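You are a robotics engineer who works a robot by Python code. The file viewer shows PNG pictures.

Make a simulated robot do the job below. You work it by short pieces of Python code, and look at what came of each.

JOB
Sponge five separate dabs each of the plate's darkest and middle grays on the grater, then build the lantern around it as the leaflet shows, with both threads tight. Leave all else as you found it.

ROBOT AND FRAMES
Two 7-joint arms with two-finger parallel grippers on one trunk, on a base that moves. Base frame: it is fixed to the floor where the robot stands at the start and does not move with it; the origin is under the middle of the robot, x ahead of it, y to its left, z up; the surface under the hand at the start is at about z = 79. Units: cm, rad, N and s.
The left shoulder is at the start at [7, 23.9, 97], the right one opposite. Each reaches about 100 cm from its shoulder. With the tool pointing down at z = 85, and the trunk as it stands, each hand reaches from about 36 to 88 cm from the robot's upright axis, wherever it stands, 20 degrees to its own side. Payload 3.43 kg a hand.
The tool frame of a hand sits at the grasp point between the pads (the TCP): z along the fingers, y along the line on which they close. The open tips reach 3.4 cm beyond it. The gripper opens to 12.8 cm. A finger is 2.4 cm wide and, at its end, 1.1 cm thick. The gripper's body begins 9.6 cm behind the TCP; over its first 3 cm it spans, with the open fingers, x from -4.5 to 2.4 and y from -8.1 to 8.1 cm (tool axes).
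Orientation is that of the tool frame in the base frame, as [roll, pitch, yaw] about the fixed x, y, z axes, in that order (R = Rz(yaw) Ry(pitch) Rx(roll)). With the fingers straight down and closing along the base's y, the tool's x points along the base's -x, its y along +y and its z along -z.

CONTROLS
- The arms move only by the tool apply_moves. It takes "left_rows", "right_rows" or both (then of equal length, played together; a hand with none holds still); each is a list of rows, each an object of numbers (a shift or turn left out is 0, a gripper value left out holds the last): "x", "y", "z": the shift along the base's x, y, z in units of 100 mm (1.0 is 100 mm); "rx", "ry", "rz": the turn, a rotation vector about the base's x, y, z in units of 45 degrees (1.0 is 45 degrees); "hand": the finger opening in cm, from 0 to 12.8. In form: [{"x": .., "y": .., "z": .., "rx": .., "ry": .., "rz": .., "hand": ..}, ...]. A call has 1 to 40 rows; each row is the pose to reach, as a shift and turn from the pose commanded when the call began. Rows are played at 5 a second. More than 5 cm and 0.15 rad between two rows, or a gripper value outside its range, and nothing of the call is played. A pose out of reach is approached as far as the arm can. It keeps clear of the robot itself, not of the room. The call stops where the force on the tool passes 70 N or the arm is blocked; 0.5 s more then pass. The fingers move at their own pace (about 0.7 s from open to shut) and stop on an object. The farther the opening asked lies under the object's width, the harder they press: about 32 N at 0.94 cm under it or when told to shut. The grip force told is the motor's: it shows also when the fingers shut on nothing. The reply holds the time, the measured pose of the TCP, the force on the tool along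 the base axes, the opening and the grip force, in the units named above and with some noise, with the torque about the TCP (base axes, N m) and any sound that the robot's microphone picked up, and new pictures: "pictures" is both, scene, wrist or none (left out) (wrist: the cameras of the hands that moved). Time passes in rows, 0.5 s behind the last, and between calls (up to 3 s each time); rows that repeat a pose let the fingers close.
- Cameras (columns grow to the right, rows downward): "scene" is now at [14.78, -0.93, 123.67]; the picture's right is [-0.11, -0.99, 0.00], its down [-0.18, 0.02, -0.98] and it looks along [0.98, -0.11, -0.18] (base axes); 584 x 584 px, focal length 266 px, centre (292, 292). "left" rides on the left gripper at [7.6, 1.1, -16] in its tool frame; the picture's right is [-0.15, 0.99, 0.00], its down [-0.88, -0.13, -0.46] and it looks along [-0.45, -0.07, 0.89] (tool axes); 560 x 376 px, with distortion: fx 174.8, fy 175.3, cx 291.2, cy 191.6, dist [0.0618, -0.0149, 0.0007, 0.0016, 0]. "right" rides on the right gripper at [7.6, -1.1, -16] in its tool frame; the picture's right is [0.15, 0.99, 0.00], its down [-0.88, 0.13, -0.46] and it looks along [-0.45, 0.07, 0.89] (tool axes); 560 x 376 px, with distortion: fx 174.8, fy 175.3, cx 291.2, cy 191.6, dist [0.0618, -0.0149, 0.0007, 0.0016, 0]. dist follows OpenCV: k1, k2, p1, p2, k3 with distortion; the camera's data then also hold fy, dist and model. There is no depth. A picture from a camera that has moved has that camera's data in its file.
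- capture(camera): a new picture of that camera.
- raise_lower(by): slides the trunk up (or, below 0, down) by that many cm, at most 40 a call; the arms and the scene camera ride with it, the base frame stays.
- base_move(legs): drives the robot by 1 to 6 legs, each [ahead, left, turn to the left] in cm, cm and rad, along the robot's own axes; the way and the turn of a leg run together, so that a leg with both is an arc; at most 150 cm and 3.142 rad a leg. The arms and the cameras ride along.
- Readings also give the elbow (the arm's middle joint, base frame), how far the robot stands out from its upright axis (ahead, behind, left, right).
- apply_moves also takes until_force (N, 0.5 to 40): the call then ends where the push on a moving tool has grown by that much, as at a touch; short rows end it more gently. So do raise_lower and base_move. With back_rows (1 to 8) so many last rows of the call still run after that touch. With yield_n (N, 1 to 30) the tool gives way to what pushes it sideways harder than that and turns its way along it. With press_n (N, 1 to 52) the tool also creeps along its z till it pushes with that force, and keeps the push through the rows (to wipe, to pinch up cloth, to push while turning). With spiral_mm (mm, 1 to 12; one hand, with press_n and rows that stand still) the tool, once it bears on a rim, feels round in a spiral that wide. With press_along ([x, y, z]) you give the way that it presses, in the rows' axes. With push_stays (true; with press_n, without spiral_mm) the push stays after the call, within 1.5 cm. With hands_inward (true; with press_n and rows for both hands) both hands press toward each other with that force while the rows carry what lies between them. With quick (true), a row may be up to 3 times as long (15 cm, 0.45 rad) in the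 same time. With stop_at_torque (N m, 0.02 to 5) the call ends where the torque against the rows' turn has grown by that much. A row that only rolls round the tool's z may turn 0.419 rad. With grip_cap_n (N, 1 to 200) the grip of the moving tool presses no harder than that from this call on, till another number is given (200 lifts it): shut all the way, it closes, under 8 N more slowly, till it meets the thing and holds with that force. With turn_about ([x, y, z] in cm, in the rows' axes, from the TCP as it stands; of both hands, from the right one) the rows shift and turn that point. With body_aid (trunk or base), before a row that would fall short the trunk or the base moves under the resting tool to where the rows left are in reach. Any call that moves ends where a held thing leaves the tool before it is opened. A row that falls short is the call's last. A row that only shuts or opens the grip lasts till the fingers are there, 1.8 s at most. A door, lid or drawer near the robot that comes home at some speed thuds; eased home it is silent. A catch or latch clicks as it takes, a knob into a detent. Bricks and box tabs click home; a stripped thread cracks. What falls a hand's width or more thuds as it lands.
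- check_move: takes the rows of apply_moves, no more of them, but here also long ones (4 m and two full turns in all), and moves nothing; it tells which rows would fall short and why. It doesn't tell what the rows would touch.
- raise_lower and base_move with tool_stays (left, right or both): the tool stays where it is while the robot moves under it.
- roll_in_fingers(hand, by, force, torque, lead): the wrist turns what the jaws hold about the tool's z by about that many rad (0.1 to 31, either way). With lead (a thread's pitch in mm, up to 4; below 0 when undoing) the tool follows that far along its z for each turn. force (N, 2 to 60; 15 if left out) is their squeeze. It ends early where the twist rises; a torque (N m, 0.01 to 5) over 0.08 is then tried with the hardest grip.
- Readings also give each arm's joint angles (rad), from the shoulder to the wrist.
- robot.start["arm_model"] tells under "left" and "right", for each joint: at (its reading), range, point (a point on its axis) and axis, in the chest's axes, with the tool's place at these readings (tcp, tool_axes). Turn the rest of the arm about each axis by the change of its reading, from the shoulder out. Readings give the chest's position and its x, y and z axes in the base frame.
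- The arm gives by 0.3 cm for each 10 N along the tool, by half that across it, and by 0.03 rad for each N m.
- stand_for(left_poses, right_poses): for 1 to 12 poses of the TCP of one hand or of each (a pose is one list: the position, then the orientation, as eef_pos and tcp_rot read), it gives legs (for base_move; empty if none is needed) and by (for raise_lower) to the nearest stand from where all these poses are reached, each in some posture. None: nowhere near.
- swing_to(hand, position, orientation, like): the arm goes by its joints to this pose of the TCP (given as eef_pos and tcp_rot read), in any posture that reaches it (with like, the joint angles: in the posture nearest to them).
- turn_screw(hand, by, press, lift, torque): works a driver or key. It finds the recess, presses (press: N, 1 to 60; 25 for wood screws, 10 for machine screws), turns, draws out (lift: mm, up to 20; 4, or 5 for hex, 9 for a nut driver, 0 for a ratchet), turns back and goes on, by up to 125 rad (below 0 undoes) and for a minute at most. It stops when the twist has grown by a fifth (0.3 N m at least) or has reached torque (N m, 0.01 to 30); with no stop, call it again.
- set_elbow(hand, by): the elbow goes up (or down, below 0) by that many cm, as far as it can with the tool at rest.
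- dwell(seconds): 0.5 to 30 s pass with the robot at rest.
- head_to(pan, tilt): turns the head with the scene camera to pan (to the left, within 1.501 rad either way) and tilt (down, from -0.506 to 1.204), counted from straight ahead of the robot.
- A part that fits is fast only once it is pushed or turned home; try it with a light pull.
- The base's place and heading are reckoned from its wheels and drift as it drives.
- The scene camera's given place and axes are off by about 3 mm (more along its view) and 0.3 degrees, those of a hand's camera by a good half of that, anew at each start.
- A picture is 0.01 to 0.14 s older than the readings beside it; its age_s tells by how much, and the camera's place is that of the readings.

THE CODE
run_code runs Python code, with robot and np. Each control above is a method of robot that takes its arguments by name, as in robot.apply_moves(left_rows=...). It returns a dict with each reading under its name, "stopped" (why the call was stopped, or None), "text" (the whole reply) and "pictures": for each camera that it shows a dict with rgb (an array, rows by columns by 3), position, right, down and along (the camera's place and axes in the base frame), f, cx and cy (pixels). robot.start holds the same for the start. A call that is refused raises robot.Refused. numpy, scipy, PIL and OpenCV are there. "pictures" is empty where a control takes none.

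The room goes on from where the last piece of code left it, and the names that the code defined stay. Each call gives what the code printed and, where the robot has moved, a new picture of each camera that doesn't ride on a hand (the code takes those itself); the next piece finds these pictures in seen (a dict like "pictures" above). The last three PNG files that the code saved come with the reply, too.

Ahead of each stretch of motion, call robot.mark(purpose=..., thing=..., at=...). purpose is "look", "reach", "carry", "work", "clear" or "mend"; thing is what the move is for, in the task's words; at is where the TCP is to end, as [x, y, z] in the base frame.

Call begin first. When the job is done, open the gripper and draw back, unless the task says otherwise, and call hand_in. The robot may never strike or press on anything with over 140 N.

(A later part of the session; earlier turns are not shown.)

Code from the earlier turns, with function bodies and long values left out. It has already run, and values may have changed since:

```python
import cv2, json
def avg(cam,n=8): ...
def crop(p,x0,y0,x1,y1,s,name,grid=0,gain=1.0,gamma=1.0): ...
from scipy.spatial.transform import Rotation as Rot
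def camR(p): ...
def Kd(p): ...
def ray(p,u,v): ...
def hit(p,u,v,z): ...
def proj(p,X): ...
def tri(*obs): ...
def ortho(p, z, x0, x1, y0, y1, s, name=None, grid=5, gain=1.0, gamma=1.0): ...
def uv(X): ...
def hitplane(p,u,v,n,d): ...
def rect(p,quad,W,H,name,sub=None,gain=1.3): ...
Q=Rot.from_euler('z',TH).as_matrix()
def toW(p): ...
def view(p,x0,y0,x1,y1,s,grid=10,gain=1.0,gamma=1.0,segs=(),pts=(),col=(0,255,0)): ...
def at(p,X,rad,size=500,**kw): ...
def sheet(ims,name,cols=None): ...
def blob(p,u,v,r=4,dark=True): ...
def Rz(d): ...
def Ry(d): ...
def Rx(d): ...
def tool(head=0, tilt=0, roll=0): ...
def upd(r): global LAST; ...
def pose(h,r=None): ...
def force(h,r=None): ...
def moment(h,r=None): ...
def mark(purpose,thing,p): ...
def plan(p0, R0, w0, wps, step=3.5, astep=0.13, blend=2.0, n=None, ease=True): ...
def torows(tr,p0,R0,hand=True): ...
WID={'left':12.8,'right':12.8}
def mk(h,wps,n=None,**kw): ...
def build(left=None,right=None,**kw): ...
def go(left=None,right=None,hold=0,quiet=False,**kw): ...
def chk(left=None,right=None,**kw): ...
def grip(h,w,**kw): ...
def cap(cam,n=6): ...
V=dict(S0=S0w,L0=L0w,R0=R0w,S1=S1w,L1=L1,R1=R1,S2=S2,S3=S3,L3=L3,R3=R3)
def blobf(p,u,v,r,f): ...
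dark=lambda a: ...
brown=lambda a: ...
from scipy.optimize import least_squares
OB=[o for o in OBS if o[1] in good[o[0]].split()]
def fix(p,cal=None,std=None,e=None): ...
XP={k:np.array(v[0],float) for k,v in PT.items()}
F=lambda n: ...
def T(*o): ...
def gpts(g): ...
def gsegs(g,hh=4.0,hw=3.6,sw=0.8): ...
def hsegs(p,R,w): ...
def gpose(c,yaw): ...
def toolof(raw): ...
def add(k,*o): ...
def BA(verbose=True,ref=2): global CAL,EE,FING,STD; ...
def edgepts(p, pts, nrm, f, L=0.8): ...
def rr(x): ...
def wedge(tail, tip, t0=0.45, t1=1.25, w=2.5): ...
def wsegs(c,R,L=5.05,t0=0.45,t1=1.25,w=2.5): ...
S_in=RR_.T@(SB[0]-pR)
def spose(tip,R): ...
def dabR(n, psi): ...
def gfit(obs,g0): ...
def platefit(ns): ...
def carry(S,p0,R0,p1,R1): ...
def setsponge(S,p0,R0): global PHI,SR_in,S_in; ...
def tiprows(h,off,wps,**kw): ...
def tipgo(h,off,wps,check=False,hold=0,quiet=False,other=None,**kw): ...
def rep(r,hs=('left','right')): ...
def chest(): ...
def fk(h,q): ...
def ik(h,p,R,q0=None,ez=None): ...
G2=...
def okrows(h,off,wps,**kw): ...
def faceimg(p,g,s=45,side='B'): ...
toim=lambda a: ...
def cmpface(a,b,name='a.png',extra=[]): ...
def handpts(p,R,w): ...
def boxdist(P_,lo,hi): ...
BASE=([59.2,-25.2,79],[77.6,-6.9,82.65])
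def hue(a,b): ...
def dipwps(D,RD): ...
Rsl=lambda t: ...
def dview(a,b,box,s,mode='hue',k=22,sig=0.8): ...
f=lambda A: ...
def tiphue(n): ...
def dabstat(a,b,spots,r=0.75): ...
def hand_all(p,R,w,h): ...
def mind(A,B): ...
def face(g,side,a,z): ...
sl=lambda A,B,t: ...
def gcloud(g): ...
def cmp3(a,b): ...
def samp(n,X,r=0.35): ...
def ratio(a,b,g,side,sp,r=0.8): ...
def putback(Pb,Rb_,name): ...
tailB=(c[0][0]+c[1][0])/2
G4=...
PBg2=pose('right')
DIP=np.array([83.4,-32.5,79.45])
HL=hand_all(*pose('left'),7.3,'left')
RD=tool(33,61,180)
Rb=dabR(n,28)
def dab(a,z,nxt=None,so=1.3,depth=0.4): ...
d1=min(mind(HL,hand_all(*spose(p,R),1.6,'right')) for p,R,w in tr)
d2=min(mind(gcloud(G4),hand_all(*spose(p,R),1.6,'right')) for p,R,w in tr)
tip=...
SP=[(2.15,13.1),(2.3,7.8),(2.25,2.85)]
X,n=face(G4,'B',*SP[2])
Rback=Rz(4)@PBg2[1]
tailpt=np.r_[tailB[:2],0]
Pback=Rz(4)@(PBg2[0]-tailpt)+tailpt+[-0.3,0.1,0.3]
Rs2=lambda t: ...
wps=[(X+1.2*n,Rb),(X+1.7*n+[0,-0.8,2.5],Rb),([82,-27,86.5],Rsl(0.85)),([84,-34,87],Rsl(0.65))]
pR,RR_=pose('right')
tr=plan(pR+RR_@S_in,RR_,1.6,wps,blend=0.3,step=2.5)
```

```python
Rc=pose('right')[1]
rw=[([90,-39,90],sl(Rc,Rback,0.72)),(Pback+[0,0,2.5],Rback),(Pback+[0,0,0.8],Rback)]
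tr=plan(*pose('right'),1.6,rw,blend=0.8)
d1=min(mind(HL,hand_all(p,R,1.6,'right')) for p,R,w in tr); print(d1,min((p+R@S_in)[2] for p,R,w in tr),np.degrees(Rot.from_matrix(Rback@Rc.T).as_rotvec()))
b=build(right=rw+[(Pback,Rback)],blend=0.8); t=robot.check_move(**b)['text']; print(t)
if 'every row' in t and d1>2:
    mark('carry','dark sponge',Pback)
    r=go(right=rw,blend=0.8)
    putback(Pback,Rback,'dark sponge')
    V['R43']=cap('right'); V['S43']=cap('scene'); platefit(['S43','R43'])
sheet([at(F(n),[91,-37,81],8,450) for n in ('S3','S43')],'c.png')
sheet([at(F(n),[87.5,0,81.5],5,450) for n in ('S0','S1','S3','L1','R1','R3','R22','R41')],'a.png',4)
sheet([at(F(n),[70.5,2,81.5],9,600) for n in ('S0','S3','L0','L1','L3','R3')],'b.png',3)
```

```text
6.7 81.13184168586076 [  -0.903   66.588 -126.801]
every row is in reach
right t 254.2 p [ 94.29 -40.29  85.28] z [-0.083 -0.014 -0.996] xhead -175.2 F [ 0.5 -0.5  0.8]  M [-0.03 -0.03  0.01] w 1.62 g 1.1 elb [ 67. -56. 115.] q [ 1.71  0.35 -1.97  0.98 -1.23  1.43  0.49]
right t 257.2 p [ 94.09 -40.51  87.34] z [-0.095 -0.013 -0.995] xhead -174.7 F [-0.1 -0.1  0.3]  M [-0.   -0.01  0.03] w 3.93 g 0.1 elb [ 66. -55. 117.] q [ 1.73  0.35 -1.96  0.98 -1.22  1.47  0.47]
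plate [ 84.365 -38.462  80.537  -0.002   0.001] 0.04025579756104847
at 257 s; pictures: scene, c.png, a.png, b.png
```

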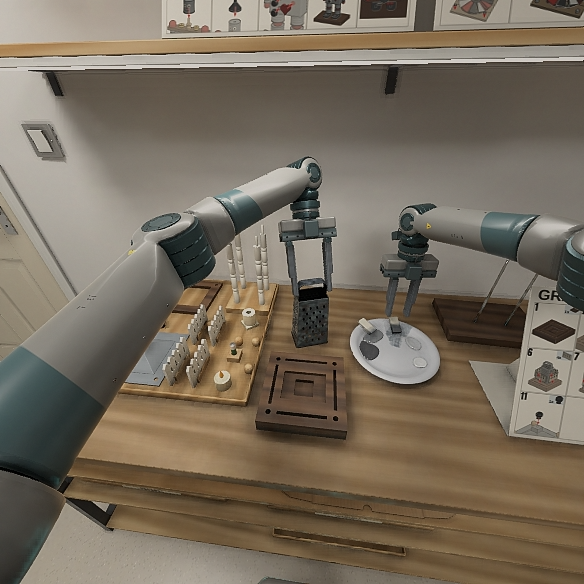

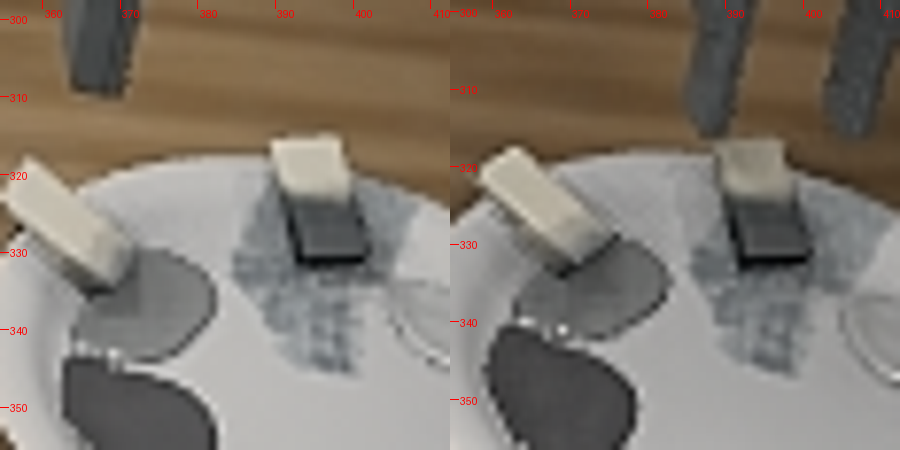

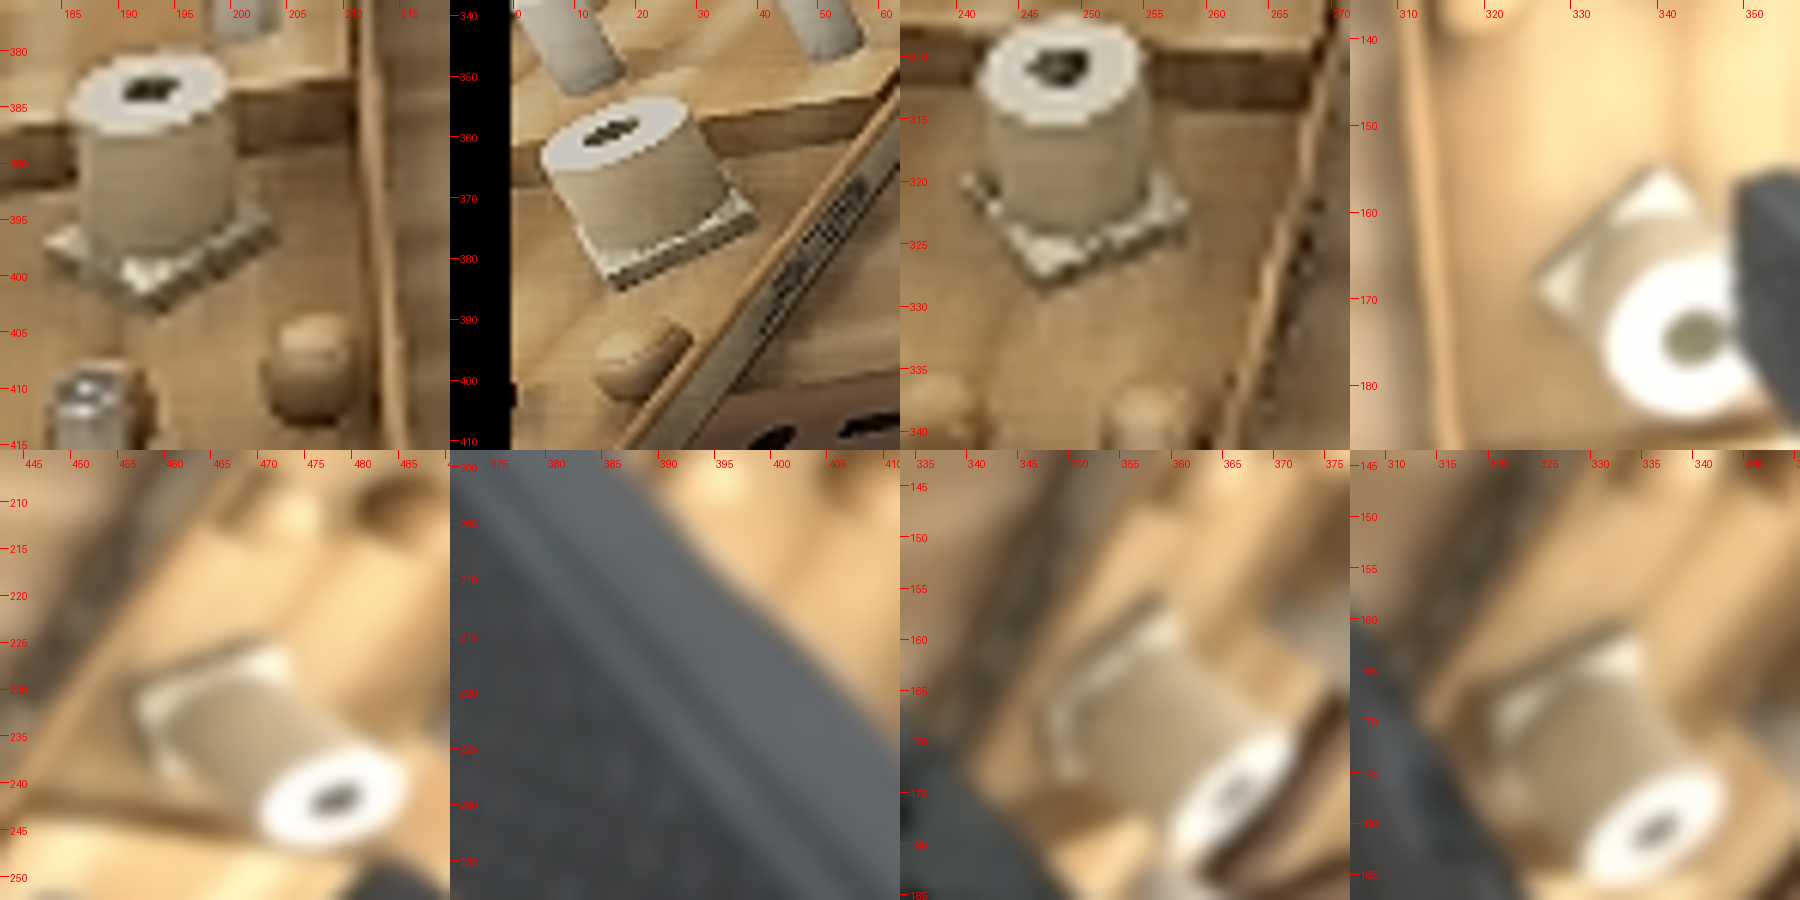

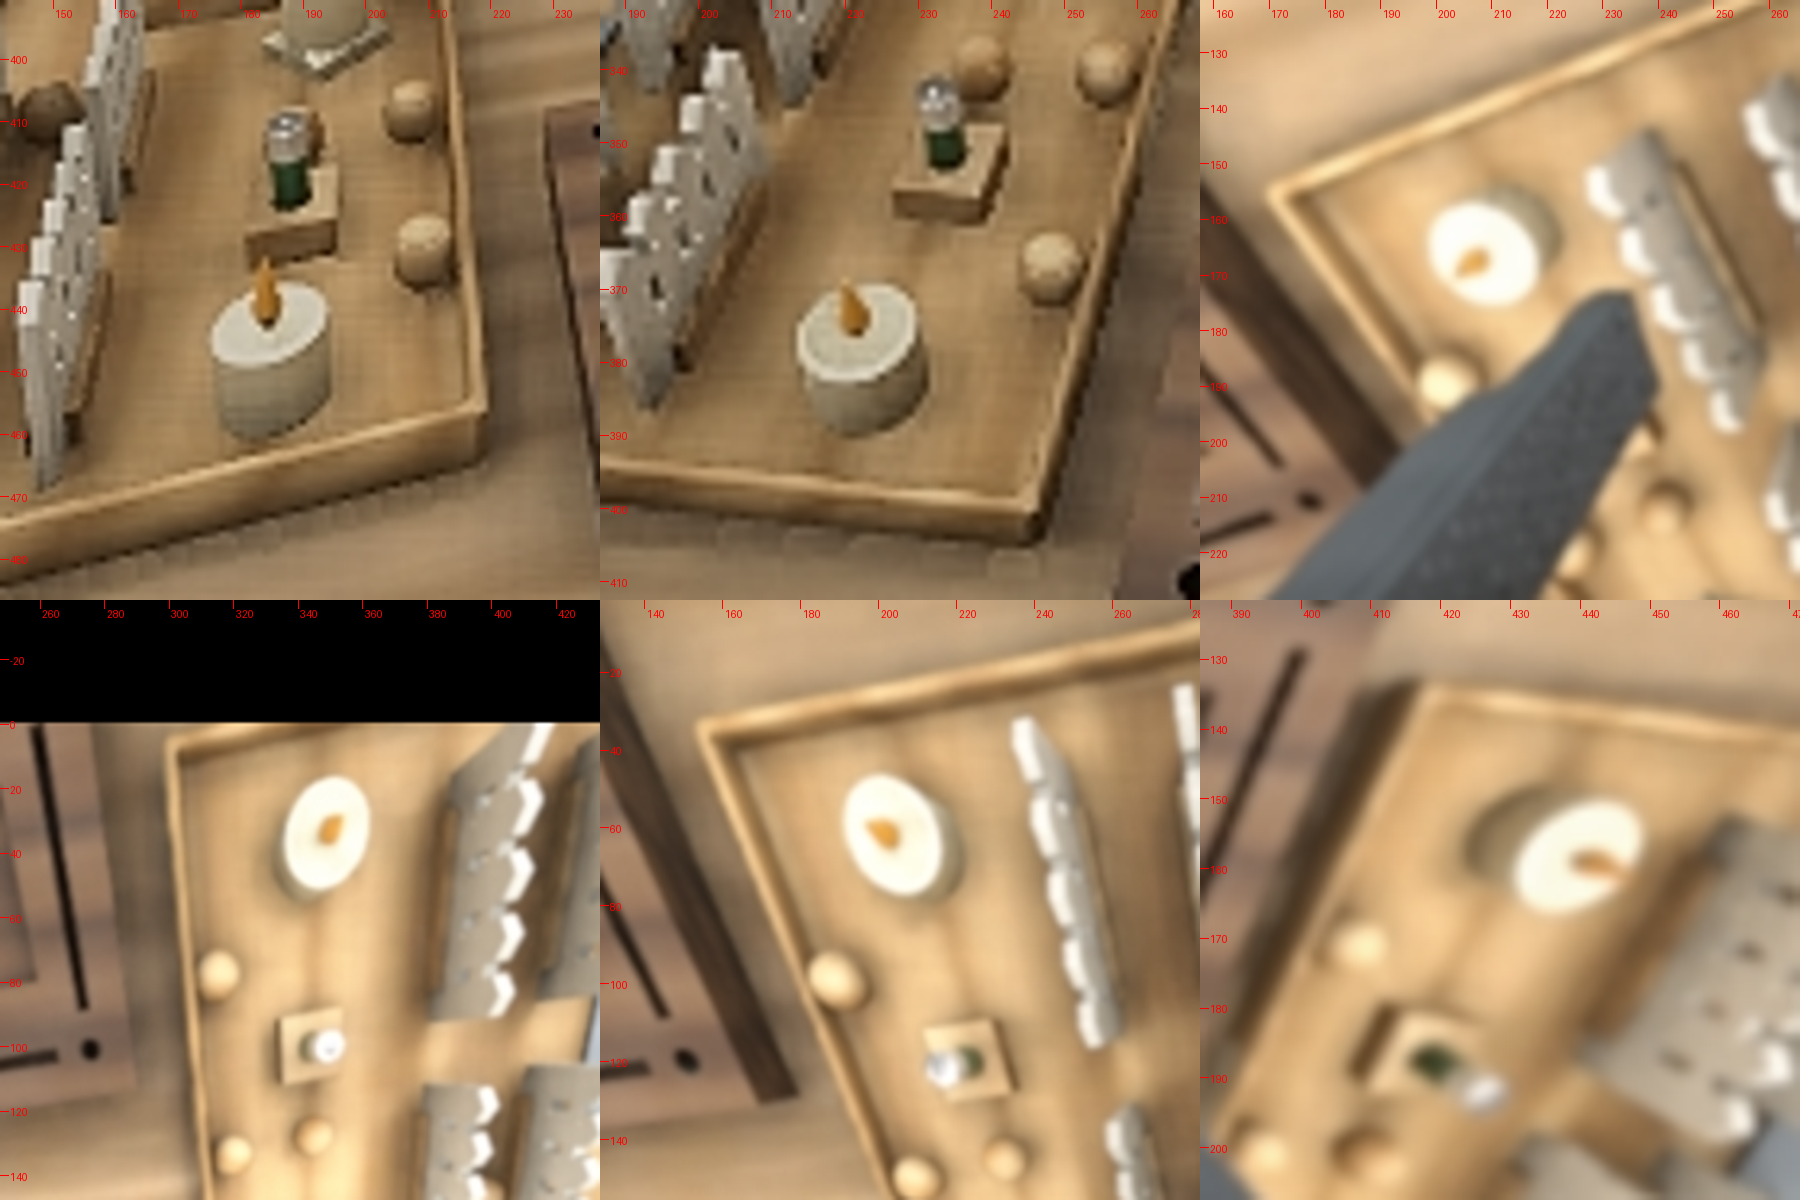

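```python
print('holder top',T(('S0',192.9,383.5),('S1',16,359),('S3',248.1,310.8),('L1',344.4,174.6),('R1',478.3,241.8),('R41',336.3,180.8)))
print('foot near',T(('S3',246.3,327.3),('L1',340.7,155),('S1',16.7,383),('S0',192,401.7)))
print('foot right',T(('S3',258.6,321.8),('L1',326,168.5),('S1',40,372),('S0',204,394.7)))
print('foot left',T(('S3',239.3,319.8),('S0',183.3,397)))
print('foot near bottom',T(('S3',246.7,329),('S1',17.5,385.7),('S0',192.5,403.7)))
print('cell top',T(('S0',187.2,410.5),('S3',232.5,342.7),('L1',349.7,99.7),('L3',216.5,121.5),('R3',426.5,192)))
print('flame tip',T(('S0',184,431.5),('S3',220.2,368.3),('R3',447.5,160.8),('L3',197,58.5),('L1',352.5,28.5)))
def circfit(ns,c,R,f,thr=lambda a,b:a-b>25,L=0.6,fixz=False):
    an=np.linspace(0,2*np.pi,48,endpoint=False); N=np.c_[np.cos(an),np.sin(an),0*an]; fv={n:F(n) for n in ns}; x=np.r_[c,R]
    for it in range(3):
        E={n:np.array([q for q,a,b in edgepts(fv[n],x[:3]+x[3]*N,N,f,L if it==0 else L*.6) if thr(a,b)]) for n in ns}
        def rr(x): return np.r_[np.concatenate([[np.linalg.norm(hit(fv[n],*q,x[2])[:2]-x[:2])-x[3] for q in E[n]] for n in E]),(x[2]-c[2])*(30 if fixz else 0.01)]
        s=least_squares(rr,x,loss='cauchy',f_scale=0.04); x=s.x
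    print('circle',x.round(2),'res %.3f'%np.median(np.abs(s.fun)),{n:len(E[n]) for n in E}); return x
blue=lambda a:a[...,2]
circfit(['S0','S1','S3','L1','R1','R41'],[88.9,1.0,83.9],1.9,blue)
circfit(['S0','S3','L0','L1','L3','R3','R1'],[66.3,2.0,82.5],2.15,blue)
sheet([ortho(F(n),82.63,58,79,-26.5,-5.5,30,grid=1,gain=1.5) for n in ('L1','S3','R3','L3','R22','S43')],'a.png',3)
```

```text
holder top (array([89.5 ,  1.83, 84.41]), [[-0.1, 0.0], [-0.1, 0.3], [0.1, 0.1], [-0.2, 0.6], [0.6, -0.0], [-0.1, 0.0]])
foot near (array([86.91,  2.13, 80.31]), [[0.1, 0.2], [-0.4, 1.0], [-1.7, 0.3], [0.3, 0.2]])
foot right (array([89.28, -0.99, 80.52]), [[0.1, 0.5], [-0.2, 0.7], [-0.9, -0.0], [0.1, -0.0]])
foot left (array([88.83,  4.59, 81.23]), [[0.2, 0.2], [-0.3, -0.2]])
foot near bottom (array([87.12,  2.14, 79.54]), [[0.1, -0.1], [-0.2, -0.3], [0.0, 0.3]])
cell top (array([76.75,  2.61, 84.47]), [[0.3, -0.1], [-0.2, 0.5], [-0.2, 0.3], [-0.1, -0.5], [0.1, 0.6]])
flame tip (array([68.51,  2.79, 84.92]), [[0.3, 0.4], [-0.1, 0.7], [0.1, 0.8], [-1.1, -0.2], [1.1, 0.1]])
circle [89.58  1.84 83.08  1.94] res 0.125 {'S0': 26, 'S1': 22, 'S3': 12, 'L1': 36, 'R1': 15, 'R41': 21}
circle [65.99  2.26 82.77  2.23] res 0.060 {'S0': 6, 'S3': 5, 'L0': 11, 'L1': 7, 'L3': 9, 'R3': 7, 'R1': 12}
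at 257 s; pictures: a.png
```

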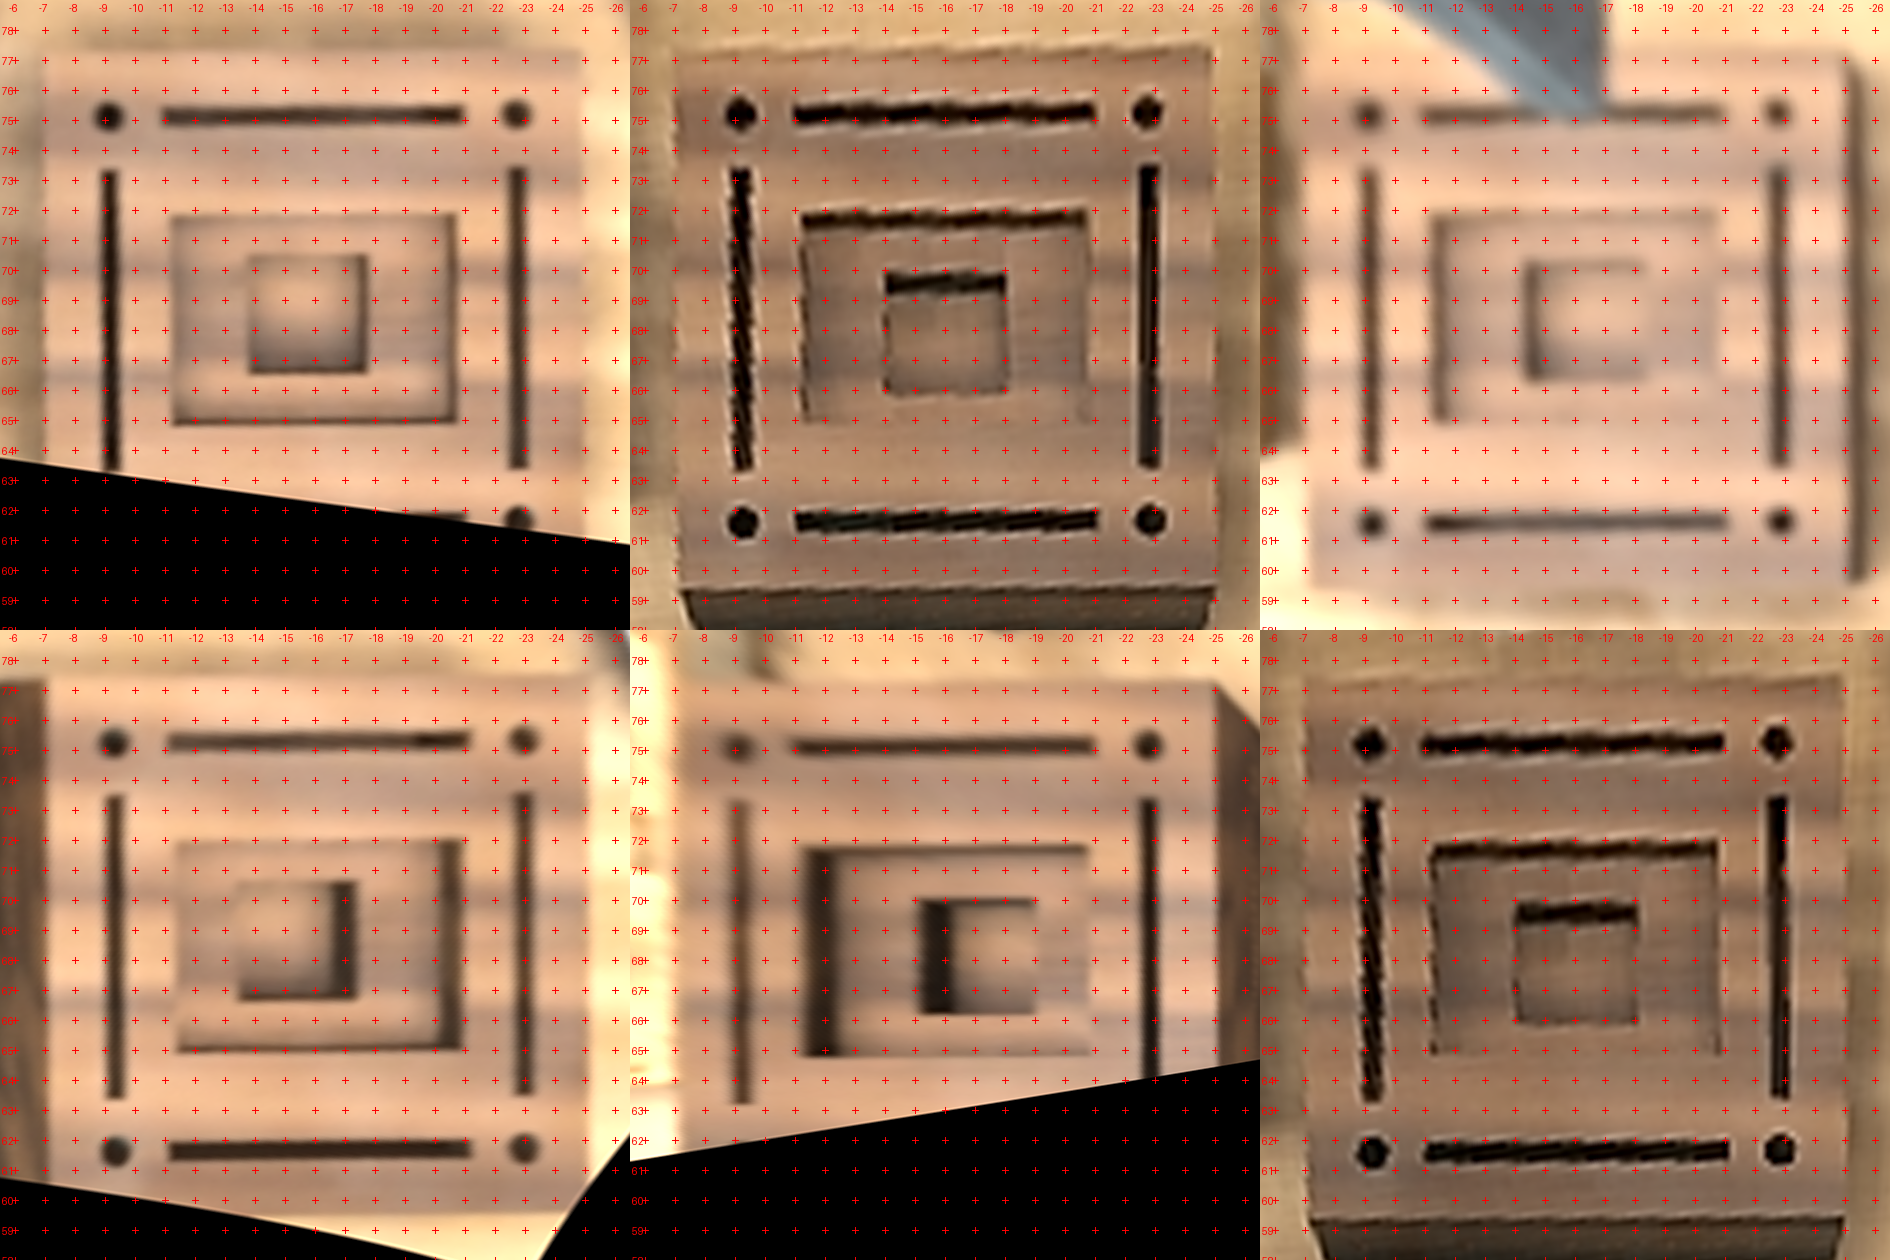

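```python
BC=np.array([68.41,-16.01]); BY=0.37; BZ=82.63
circfit(['S0','S3','L0','L1','L3','R3','R1'],[68.5,2.8,82.5],2.15,blue,L=0.5)
HC=np.array([89.5,1.85]); 
pL,RL=pose('left')
lw=[(pL+[0,0,0.15],RL,9.6),(pL+[0,0,4.5],tool(-160,17),9.6),([85,-10,104],tool(-95,5),8),([84.5,-2,102],tool(-15,0),7),([87.5,1.5,97],tool(0,0),6.2),([89.2,1.85,91.5],tool(0,0),6)]
def pathclear(h,wps,obs,w=6,**kw):
    tr=plan(*pose(h),w,wps,**kw); return {k:min(mind(o,hand_all(p,R,ww,h)) for p,R,ww in tr) for k,o in obs.items()}
posts=np.array([[u,v,z] for z in np.arange(82,105.1,0.5) for u in (97,104.6) for v in (-0.6,7)])
print(pathclear('left',lw[1:],dict(posts=posts,grater=gcloud(G4)),w=9.6,blend=1.0))
b=build(left=lw[1:],blend=1.0); t=robot.check_move(**b)['text']; print(len(b['left_rows']),t)
if 'every row' in t:
    mark('clear','grater',lw[1][0])
    r=upd(robot.apply_moves(left_rows=[{'z':0.012,'hand':7.3},{'z':0.015,'hand':9.6},{'z':0.015,'hand':9.6}])); WID['left']=9.6
    mark('reach','candle body',lw[-1][0])
    r=go(left=lw[1:],blend=1.0)
    V['L44']=cap('left'); V['S44']=cap('scene')
    view(F('L44'),140,20,440,260,4,grid=20).save('a.png')
    ortho(F('L44'),80.15,84,95,-3.5,7.5,70,'b.png',grid=1)
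```

```text
circle [68.55  2.84 82.47  1.87] res 0.045 {'S0': 45, 'S3': 45, 'L0': 48, 'L1': 48, 'L3': 48, 'R3': 48, 'R1': 46}
{'posts': 3.3, 'grater': 2.1}
27 every row is in reach
left t 264.5 p [89.19  2.06 91.43] z [-0.004 -0.002 -1.   ] xhead 0.2 F [ 0.2  0.7 -0.8]  M [-0.03 -0.01  0.01] w 5.99 g 0.0 elb [ 63.  23. 119.] q [ 1.8   0.53 -1.86  1.36  1.8  -1.44  0.79]
at 265 s; pictures: scene, a.png, b.png
```

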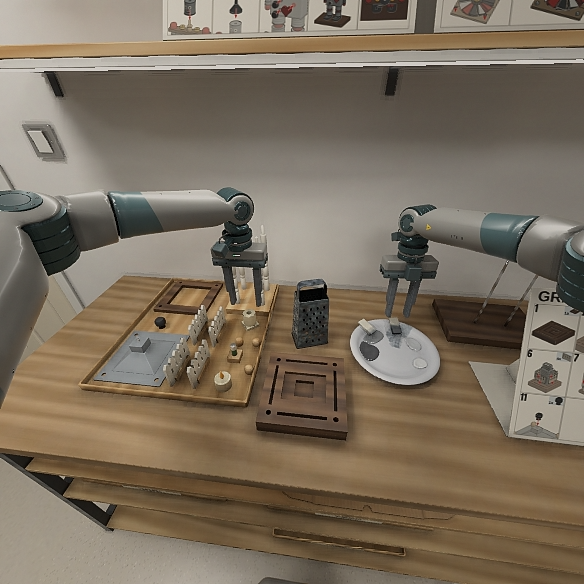

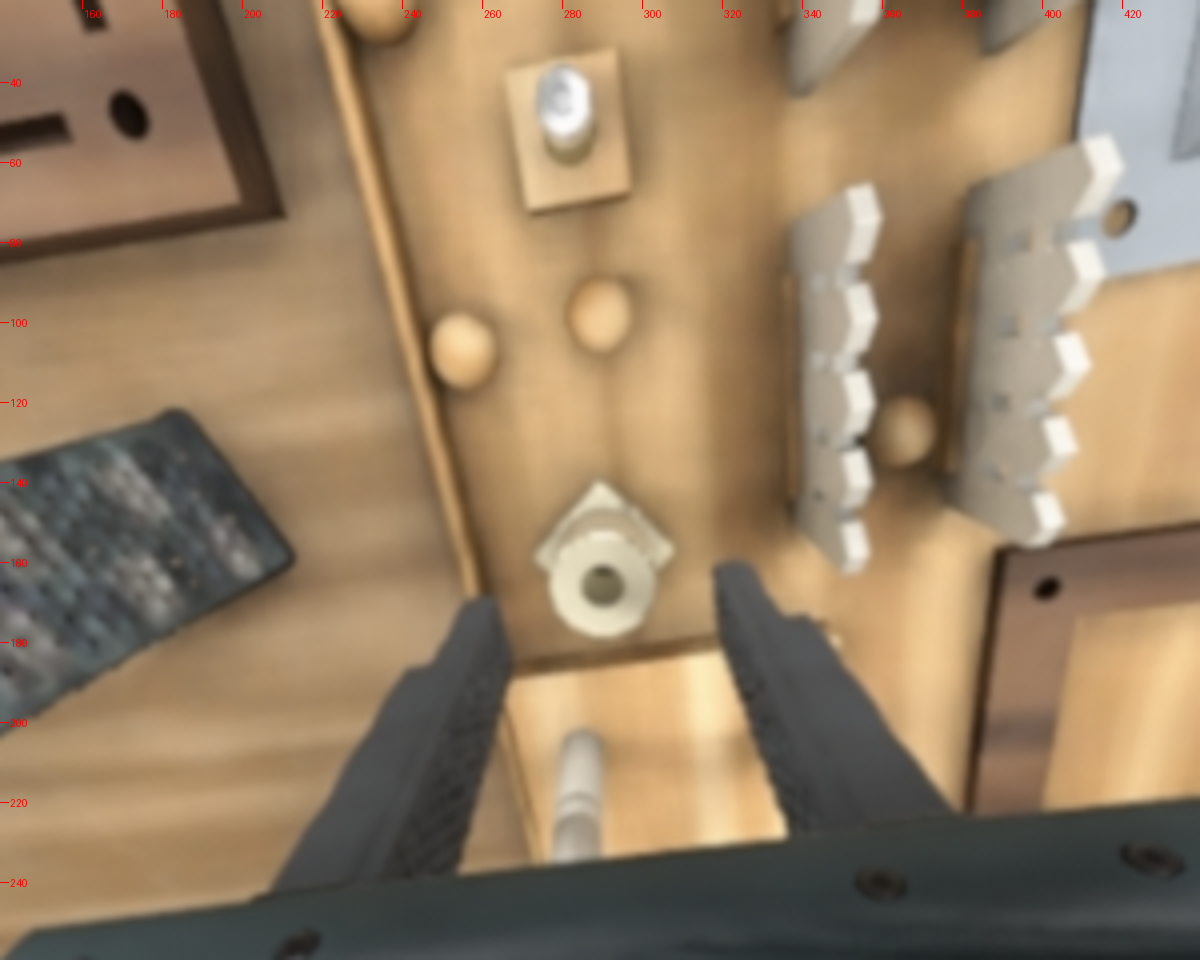

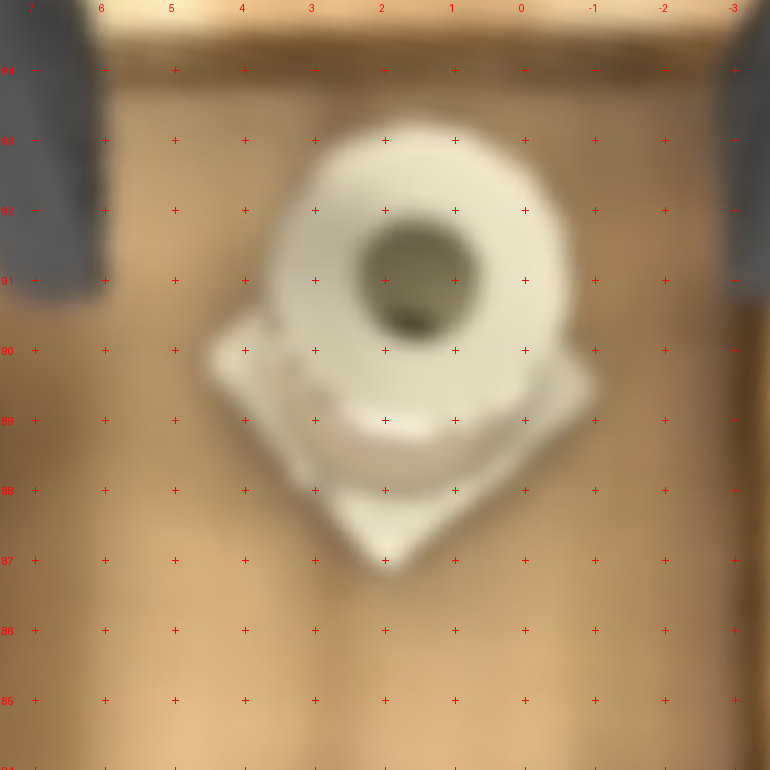

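```python
add('hTop',('S0',192.9,383.5),('S1',16,359),('S3',248.1,310.8),('L1',344.4,174.2),('R1',478.3,241.8),('R41',336.3,180.8),('L44',*blobf(V['L44'],290.3,165.8,7,dark)))
OB.append(('bFL','L44',*blobf(V['L44'],171.5,48.3,8,dark))); OB.append(('fNR','L44',*blobf(V['L44'],401,166.3,5,dark)))
for k in ('bFR','bFL','bNL','bNR'):
    q=proj(F('S44'),XP[k]); OB.append((k,'S44',*blobf(V['S44'],*q,4,dark)))
q=proj(F('R22'),XP['bFR']); OB.append(('bFR','R22',*blobf(V['R22'],*q,6,dark)))
BA()
print(hit(F('L44'),*[o for o in OB if o[:2]==('hTop','L44')][0][2:],XP['hTop'][2]))
print([hit(F('L44'),*q,80.15).round(2) for q in [(289.2,139),(308.4,156.7),(272.6,158.8)]])
```

```text
scene [-0.657 -0.175  0.382] [ 0.095 -0.076  0.172] sd [0.11  0.148 0.101] [0.125 0.089 0.084]
left [-0.125 -0.1    0.201] [-0.242 -0.049 -0.063] sd [0.042 0.066 0.086] [0.155 0.089 0.078]
right [-0.021 -0.078  0.457] [ 0.054 -0.008 -0.003] sd [0.037 0.059 0.091] [0.101 0.079 0.082]
{0: array([-0.095,  0.386, -0.   ]), 1: array([-0.043,  0.149,  0.   ]), 2: array([0., 0., 0.])} [0.116 3.373 1.171]
{'L0': 0.12, 'L1': 0.15, 'L3': 0.16, 'L44': 0.07, 'R0': 0.14, 'R1': 0.15, 'R22': 0.17, 'R3': 0.14, 'R4': 0.08, 'R41': 0.04, 'S0': 0.11, 'S1': 0.19, 'S2': 0.04, 'S3': 0.11, 'S4': 0.05, 'S44': 0.06, 'S5': 0.04, 'fL3': 0.51, 'fL4': 0.22, 'fR3': 0.42, 'fR4': 0.13}
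AtF [ 91.937 -29.572  82.866]
AtN [ 89.724 -28.429  82.75 ]
BtL [ 95.15  -38.985  81.902]
BtR [ 95.431 -41.516  82.19 ]
bFL [75.147 -9.173 82.611]
bFR [ 75.224 -22.749  82.608]
bNL [61.561 -9.246 82.578]
bNR [ 61.65  -22.829  82.563]
fNL [93.513 32.102 80.876]
fNR [93.317 18.548 80.864]
hTop [89.476  1.82  84.392]
rFL [81.366 32.933 80.001]
rFR [81.428 19.316 79.914]
rNL [67.748 32.733 80.192]
rNR [67.863 19.238 80.012]
[89.529  1.816 84.392]
[array([86.74,  1.98, 80.15]), array([89.86,  4.59, 80.15]), array([89.38, -1.08, 80.15])]
at 265 s; pictures: none, as the robot has not moved
```

```python
BC=np.mean([XP[k][:2] for k in ('bFR','bFL','bNL','bNR')],0); BZ=82.6; print(BC)
HC=np.array([89.55,1.8]); PH=np.r_[HC,84.85]; RH=tool(0,0)
mark('reach','candle body',PH)
r=go(left=[(PH+[0,0,3],RH,5.6),(PH,RH,5.0)],step=2.0,blend=0.5)
r=grip('left',2.4)
pH,RH_=pose('left'); V['L45']=cap('left')
H_in=RH_.T@(np.r_[HC,79.5]-pH); H_in[1]=0; HR_in=RH_.T@Rz(40.7)
def place(off,Rin,c,yaw):
    R=Rz(yaw)@Rin.T; return np.array(c,float)-R@off,R
lw=[(pH+[-0.3,0,3],RH_),place(H_in,HR_in,[82,-2,86],28),place(H_in,HR_in,[71,-13.5,85.5],3),place(H_in,HR_in,np.r_[BC,84.2],BY),place(H_in,HR_in,np.r_[BC,82.9],BY)]
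print(pathclear('left',lw,dict(posts=posts,grater=gcloud(G4)),w=3.7,blend=0.8))
mark('carry','candle body',place(H_in,HR_in,np.r_[BC,81.4],BY)[0])
r=go(left=lw,blend=0.8,step=3,hold=1)
V['L46']=cap('left'); V['S46']=cap('scene')
def sq(c,yaw,a,b,z): return [np.r_[c[:2],0]+Rz(yaw)@[sx*a/2,sy*b/2,0]+[0,0,z] for sx,sy in ((1,1),(1,-1),(-1,-1),(-1,1),(1,1))]
def circ(c,R,n=24): return [np.array(c)+R*np.array([np.cos(t),np.sin(t),0]) for t in np.linspace(0,2*np.pi,n+1)]
pL,RL=pose('left'); c=pL+RL@H_in; yw=np.degrees(np.arctan2(*(RL@HR_in)[[1,0],0])); print(c,yw)
sg=[sq(c,yw,3.9,3.9,c[2]),sq(c,yw,3.9,3.9,c[2]+0.62),circ(c+[0,0,4.89],1.85),circ(c+[0,0,4.89],0.75),sq(BC,BY,4.1,4.1,82.0),sq(BC,BY,7,9.5,82.6)]
sheet([at(F('L46'),c+[0,0,1],7,850,segs=sg),at(F('S46'),c+[0,0,1],7,850,segs=sg,gain=1.5)],'a.png')
```

```text
[ 68.396 -15.999]
left t 266.1 p [89.62  1.57 84.72] z [-0.001 -0.002 -1.   ] xhead -0.4 F [-0.2  0.6 -0.2]  M [-0.   -0.01  0.02] w 4.97 g 0.0 elb [ 64.  23. 116.] q [ 1.72  0.52 -1.9   1.35  1.75 -1.34  0.79]
left t 266.6 p [89.62  1.58 84.72] z [-0.002 -0.002 -1.   ] xhead -0.4 F [-1.   0.5  0. ] Fm [-0.06  0.    0.3 ] M [-0.02  0.01  0.01] w 3.57 g 32.5 elb [ 64.  23. 116.] q [ 1.72  0.51 -1.9   1.35  1.75 -1.35  0.79]
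{'posts': 2.3, 'grater': 5.4}
left t 269.7 p [ 68.55 -16.    88.19] z [ 0.002  0.002 -1.   ] xhead -40.3 F [ 0.5 -0.2 -0.4]  M [0.   0.01 0.01] w 3.57 g 31.8 elb [ 65.  17. 120.] q [ 1.8   0.36 -1.83  2.    1.7  -1.33  0.89]
[ 68.513 -15.953  82.97 ] 0.7537599471840083
at 270 s; pictures: scene, a.png
```

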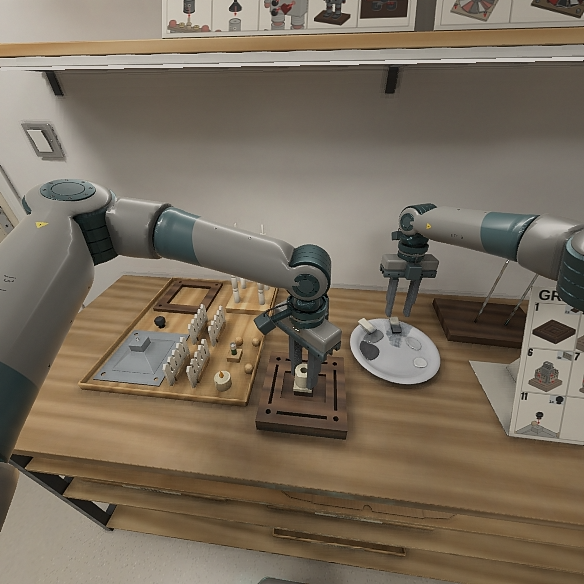

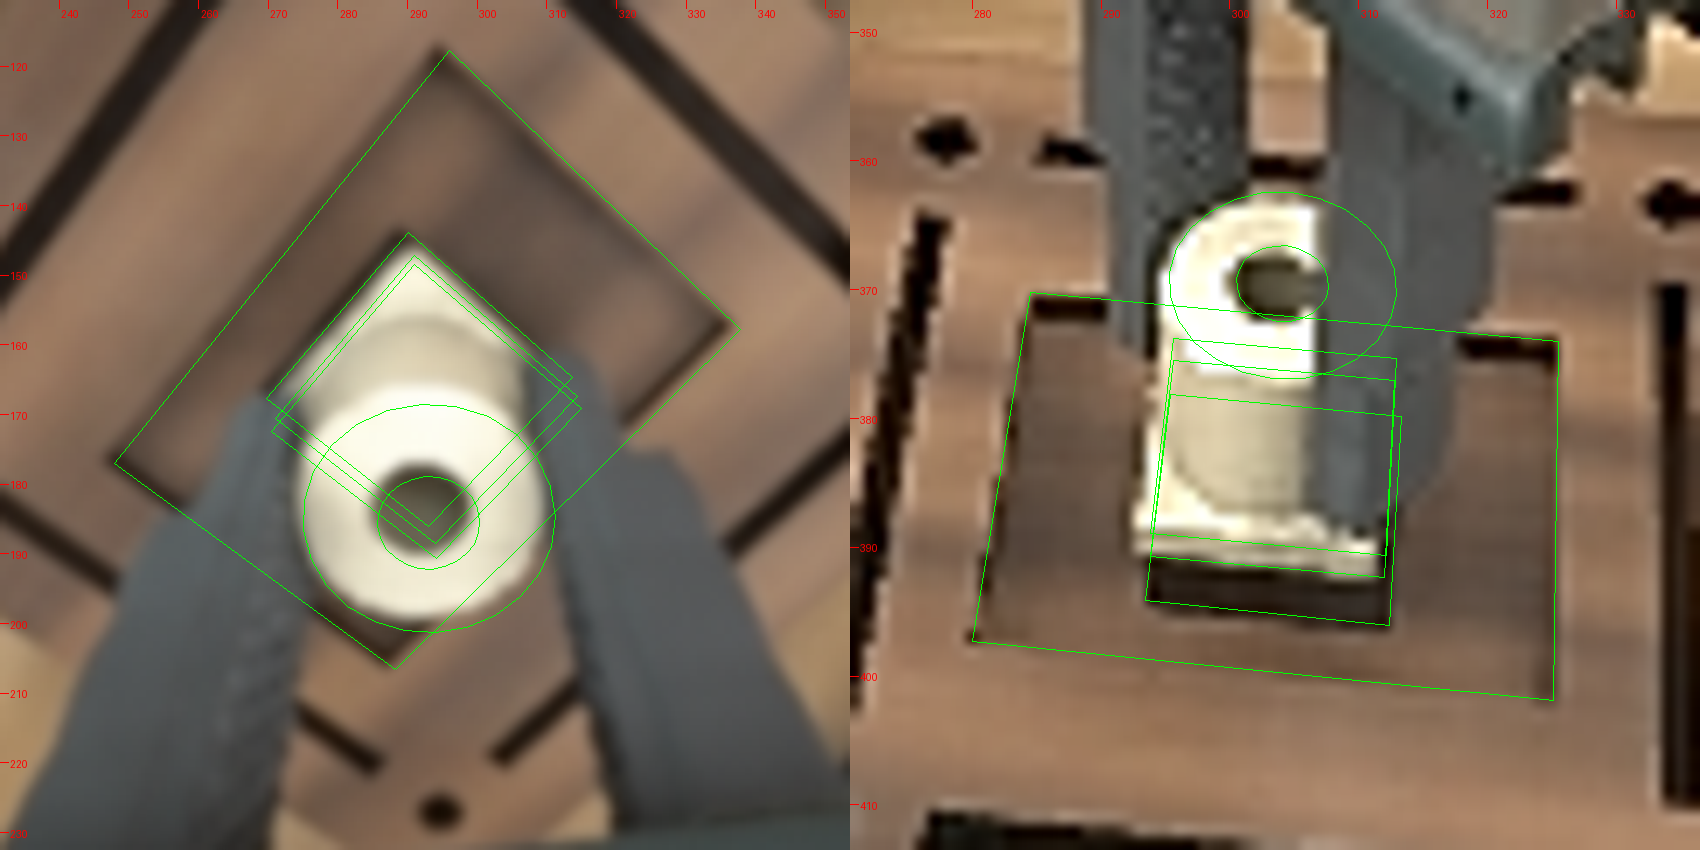

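```python
def holes(n,z=BZ,ks=('bFR','bFL','bNL','bNR'),r=7):
    p=F(n); o={}
    for k in ks:
        q=proj(p,XP[k]); h,w=p['rgb'].shape[:2]
        if r+2<q[0]<w-r-2 and r+2<q[1]<h-r-2:
            b=blobf(p,*q,r,dark)
            if b and np.linalg.norm(np.array(b)-q)<4: o[k]=(hit(p,*b,XP[k][2])-XP[k])[:2].round(2)
    return o
print(holes('L46'),holes('S46',r=4))
ps=[toolof(toW({**robot.capture(camera='left')['pictures']['left'],'cam':'left'}))[0] for _ in range(8)]; print(np.mean(ps,0),np.std(ps,0),pose('left')[0])
zt=toolof(V['L46'])[0][2]-(toolof(V['L45'])[0][2]-84.39); print(zt,toolof(V['L45'])[0])
b=blobf(V['L46'],291.8,183.5,10,dark); print('hole L',hit(F('L46'),*b,zt)); b2=blobf(V['S46'],303.2,369.7,5,dark); print('hole S',hit(F('S46'),*b2,zt),T(('L46',*b),('S46',*b2)))
sheet([ortho(F('L46'),zt-4.27,64,73,-20.5,-11.5,90,grid=1),ortho(F('L46'),82.0,64,73,-20.5,-11.5,90,grid=1,gain=1.6)],'a.png')
```

```text
{'bFR': array([-0.13, -0.1 ]), 'bFL': array([-0.2 , -0.04]), 'bNL': array([-0.22, -0.06]), 'bNR': array([-0.24, -0.11])} {'bFR': array([-0.01, -0.04]), 'bFL': array([-0.03,  0.01]), 'bNL': array([0.01, 0.  ]), 'bNR': array([-0.02,  0.01])}
[ 68.399 -15.985  88.254] [0. 0. 0.] [ 68.549 -16.002  88.19 ]
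87.7753487015214 [89.729  1.686 84.868]
hole L [ 68.284 -15.836  87.775]
hole S [ 68.399 -15.922  87.775] (array([ 68.32, -15.88,  87.8 ]), [[-0.0, 0.6], [-0.2, 0.2]])
at 270 s; pictures: a.png
```

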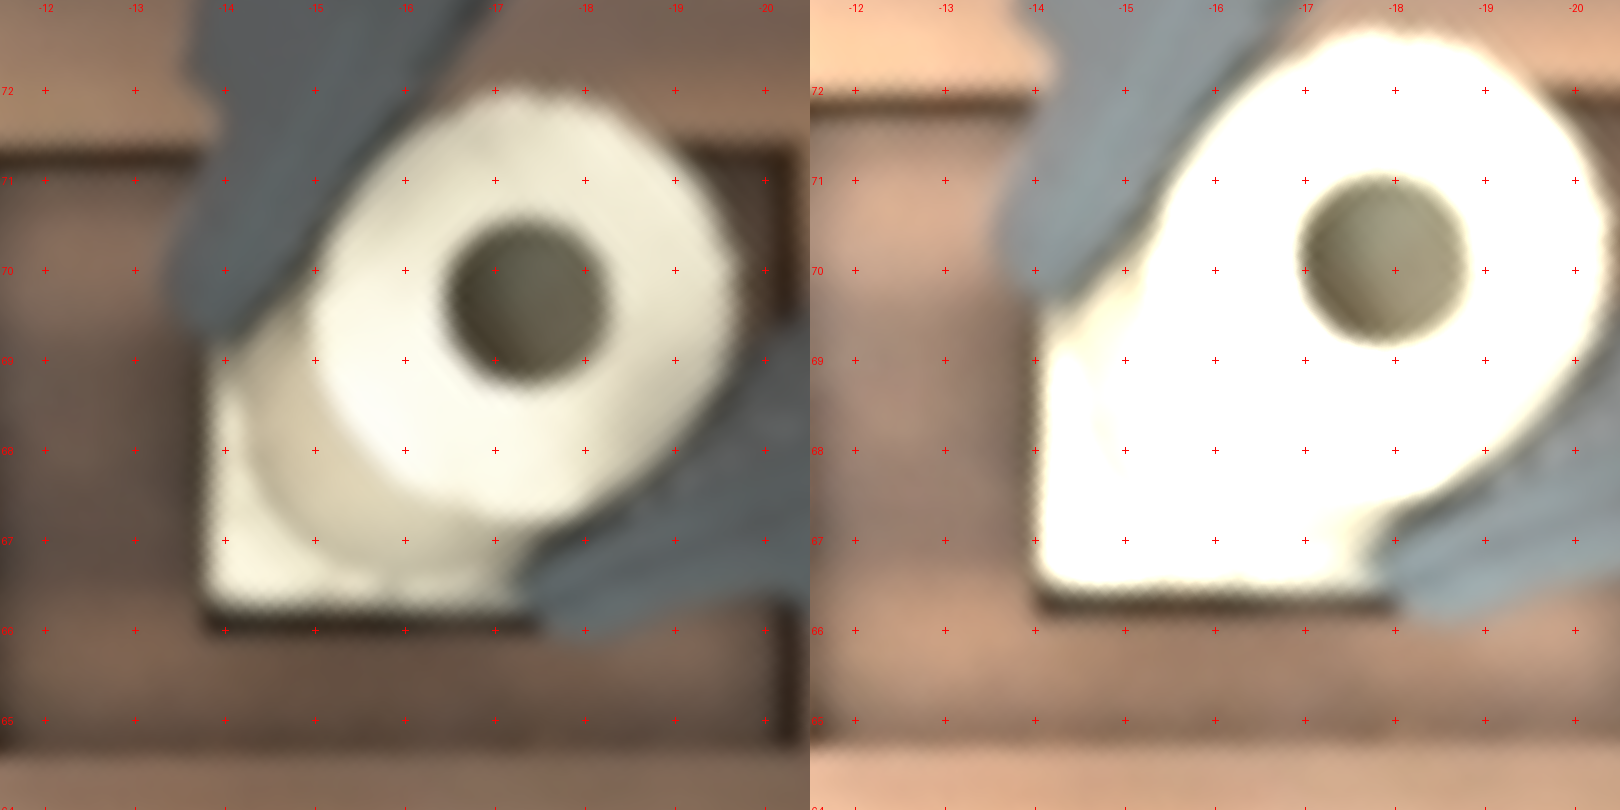

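```python
def rrows(ds):
    rows=[]
    for d in ds:
        d=list(d); v=Q@np.array(d[:3],float)/10; row=dict(x=float(v[0]),y=float(v[1]),z=float(v[2]))
        ex=d[3] if len(d)>3 else {}
        if 'rot' in ex:
            w=Q@np.array(ex['rot'],float)/45; row.update(rx=float(w[0]),ry=float(w[1]),rz=float(w[2]))
        if 'hand' in ex: row['hand']=ex['hand']
        rows.append(row)
    return rows
def rel(h,ds,quiet=False,**kw):
    rows=rrows(ds); r=upd(robot.apply_moves(**{h+'_rows':rows},**kw))
    for x in rows:
        if 'hand' in x: WID[h]=x['hand']
    if not quiet: rep(r,h)
    return r
def down(h,dxy,dist,f=6,step=0.2,first=0.1,rot=None,**kw):
    ex={'rot':rot} if rot is not None else {}
    ds=[(dxy[0],dxy[1],-z,ex) for z in np.r_[first,np.arange(first+step,dist,step),dist]]
    return rel(h,ds,until_force=f,**kw)
z0=pose('left')[0][2]
r=down('left',(-0.04,-0.22),2.0,f=8); print('down',z0-pose('left')[0][2])
V['L47']=cap('left'); V['S47']=cap('scene'); print(toolof(V['L47'])[0])
sheet([at(F('L47'),np.r_[BC,83],7,700),at(F('S47'),np.r_[BC,83],7,700,gain=1.3)],'a.png')
```

```text
left t 272.3 p [ 68.34 -16.23  86.24] z [ 0.003  0.002 -1.   ] xhead -40.1 F [1.  1.  0.1]  M [ 0.06 -0.04  0.03] w 3.57 g 32.1 elb [ 66.  16. 119.] q [ 1.78  0.35 -1.86  2.    1.66 -1.3   0.9 ]
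down 1.9500000000000028
[ 68.373 -16.164  86.182]
at 272 s; pictures: scene, a.png
```

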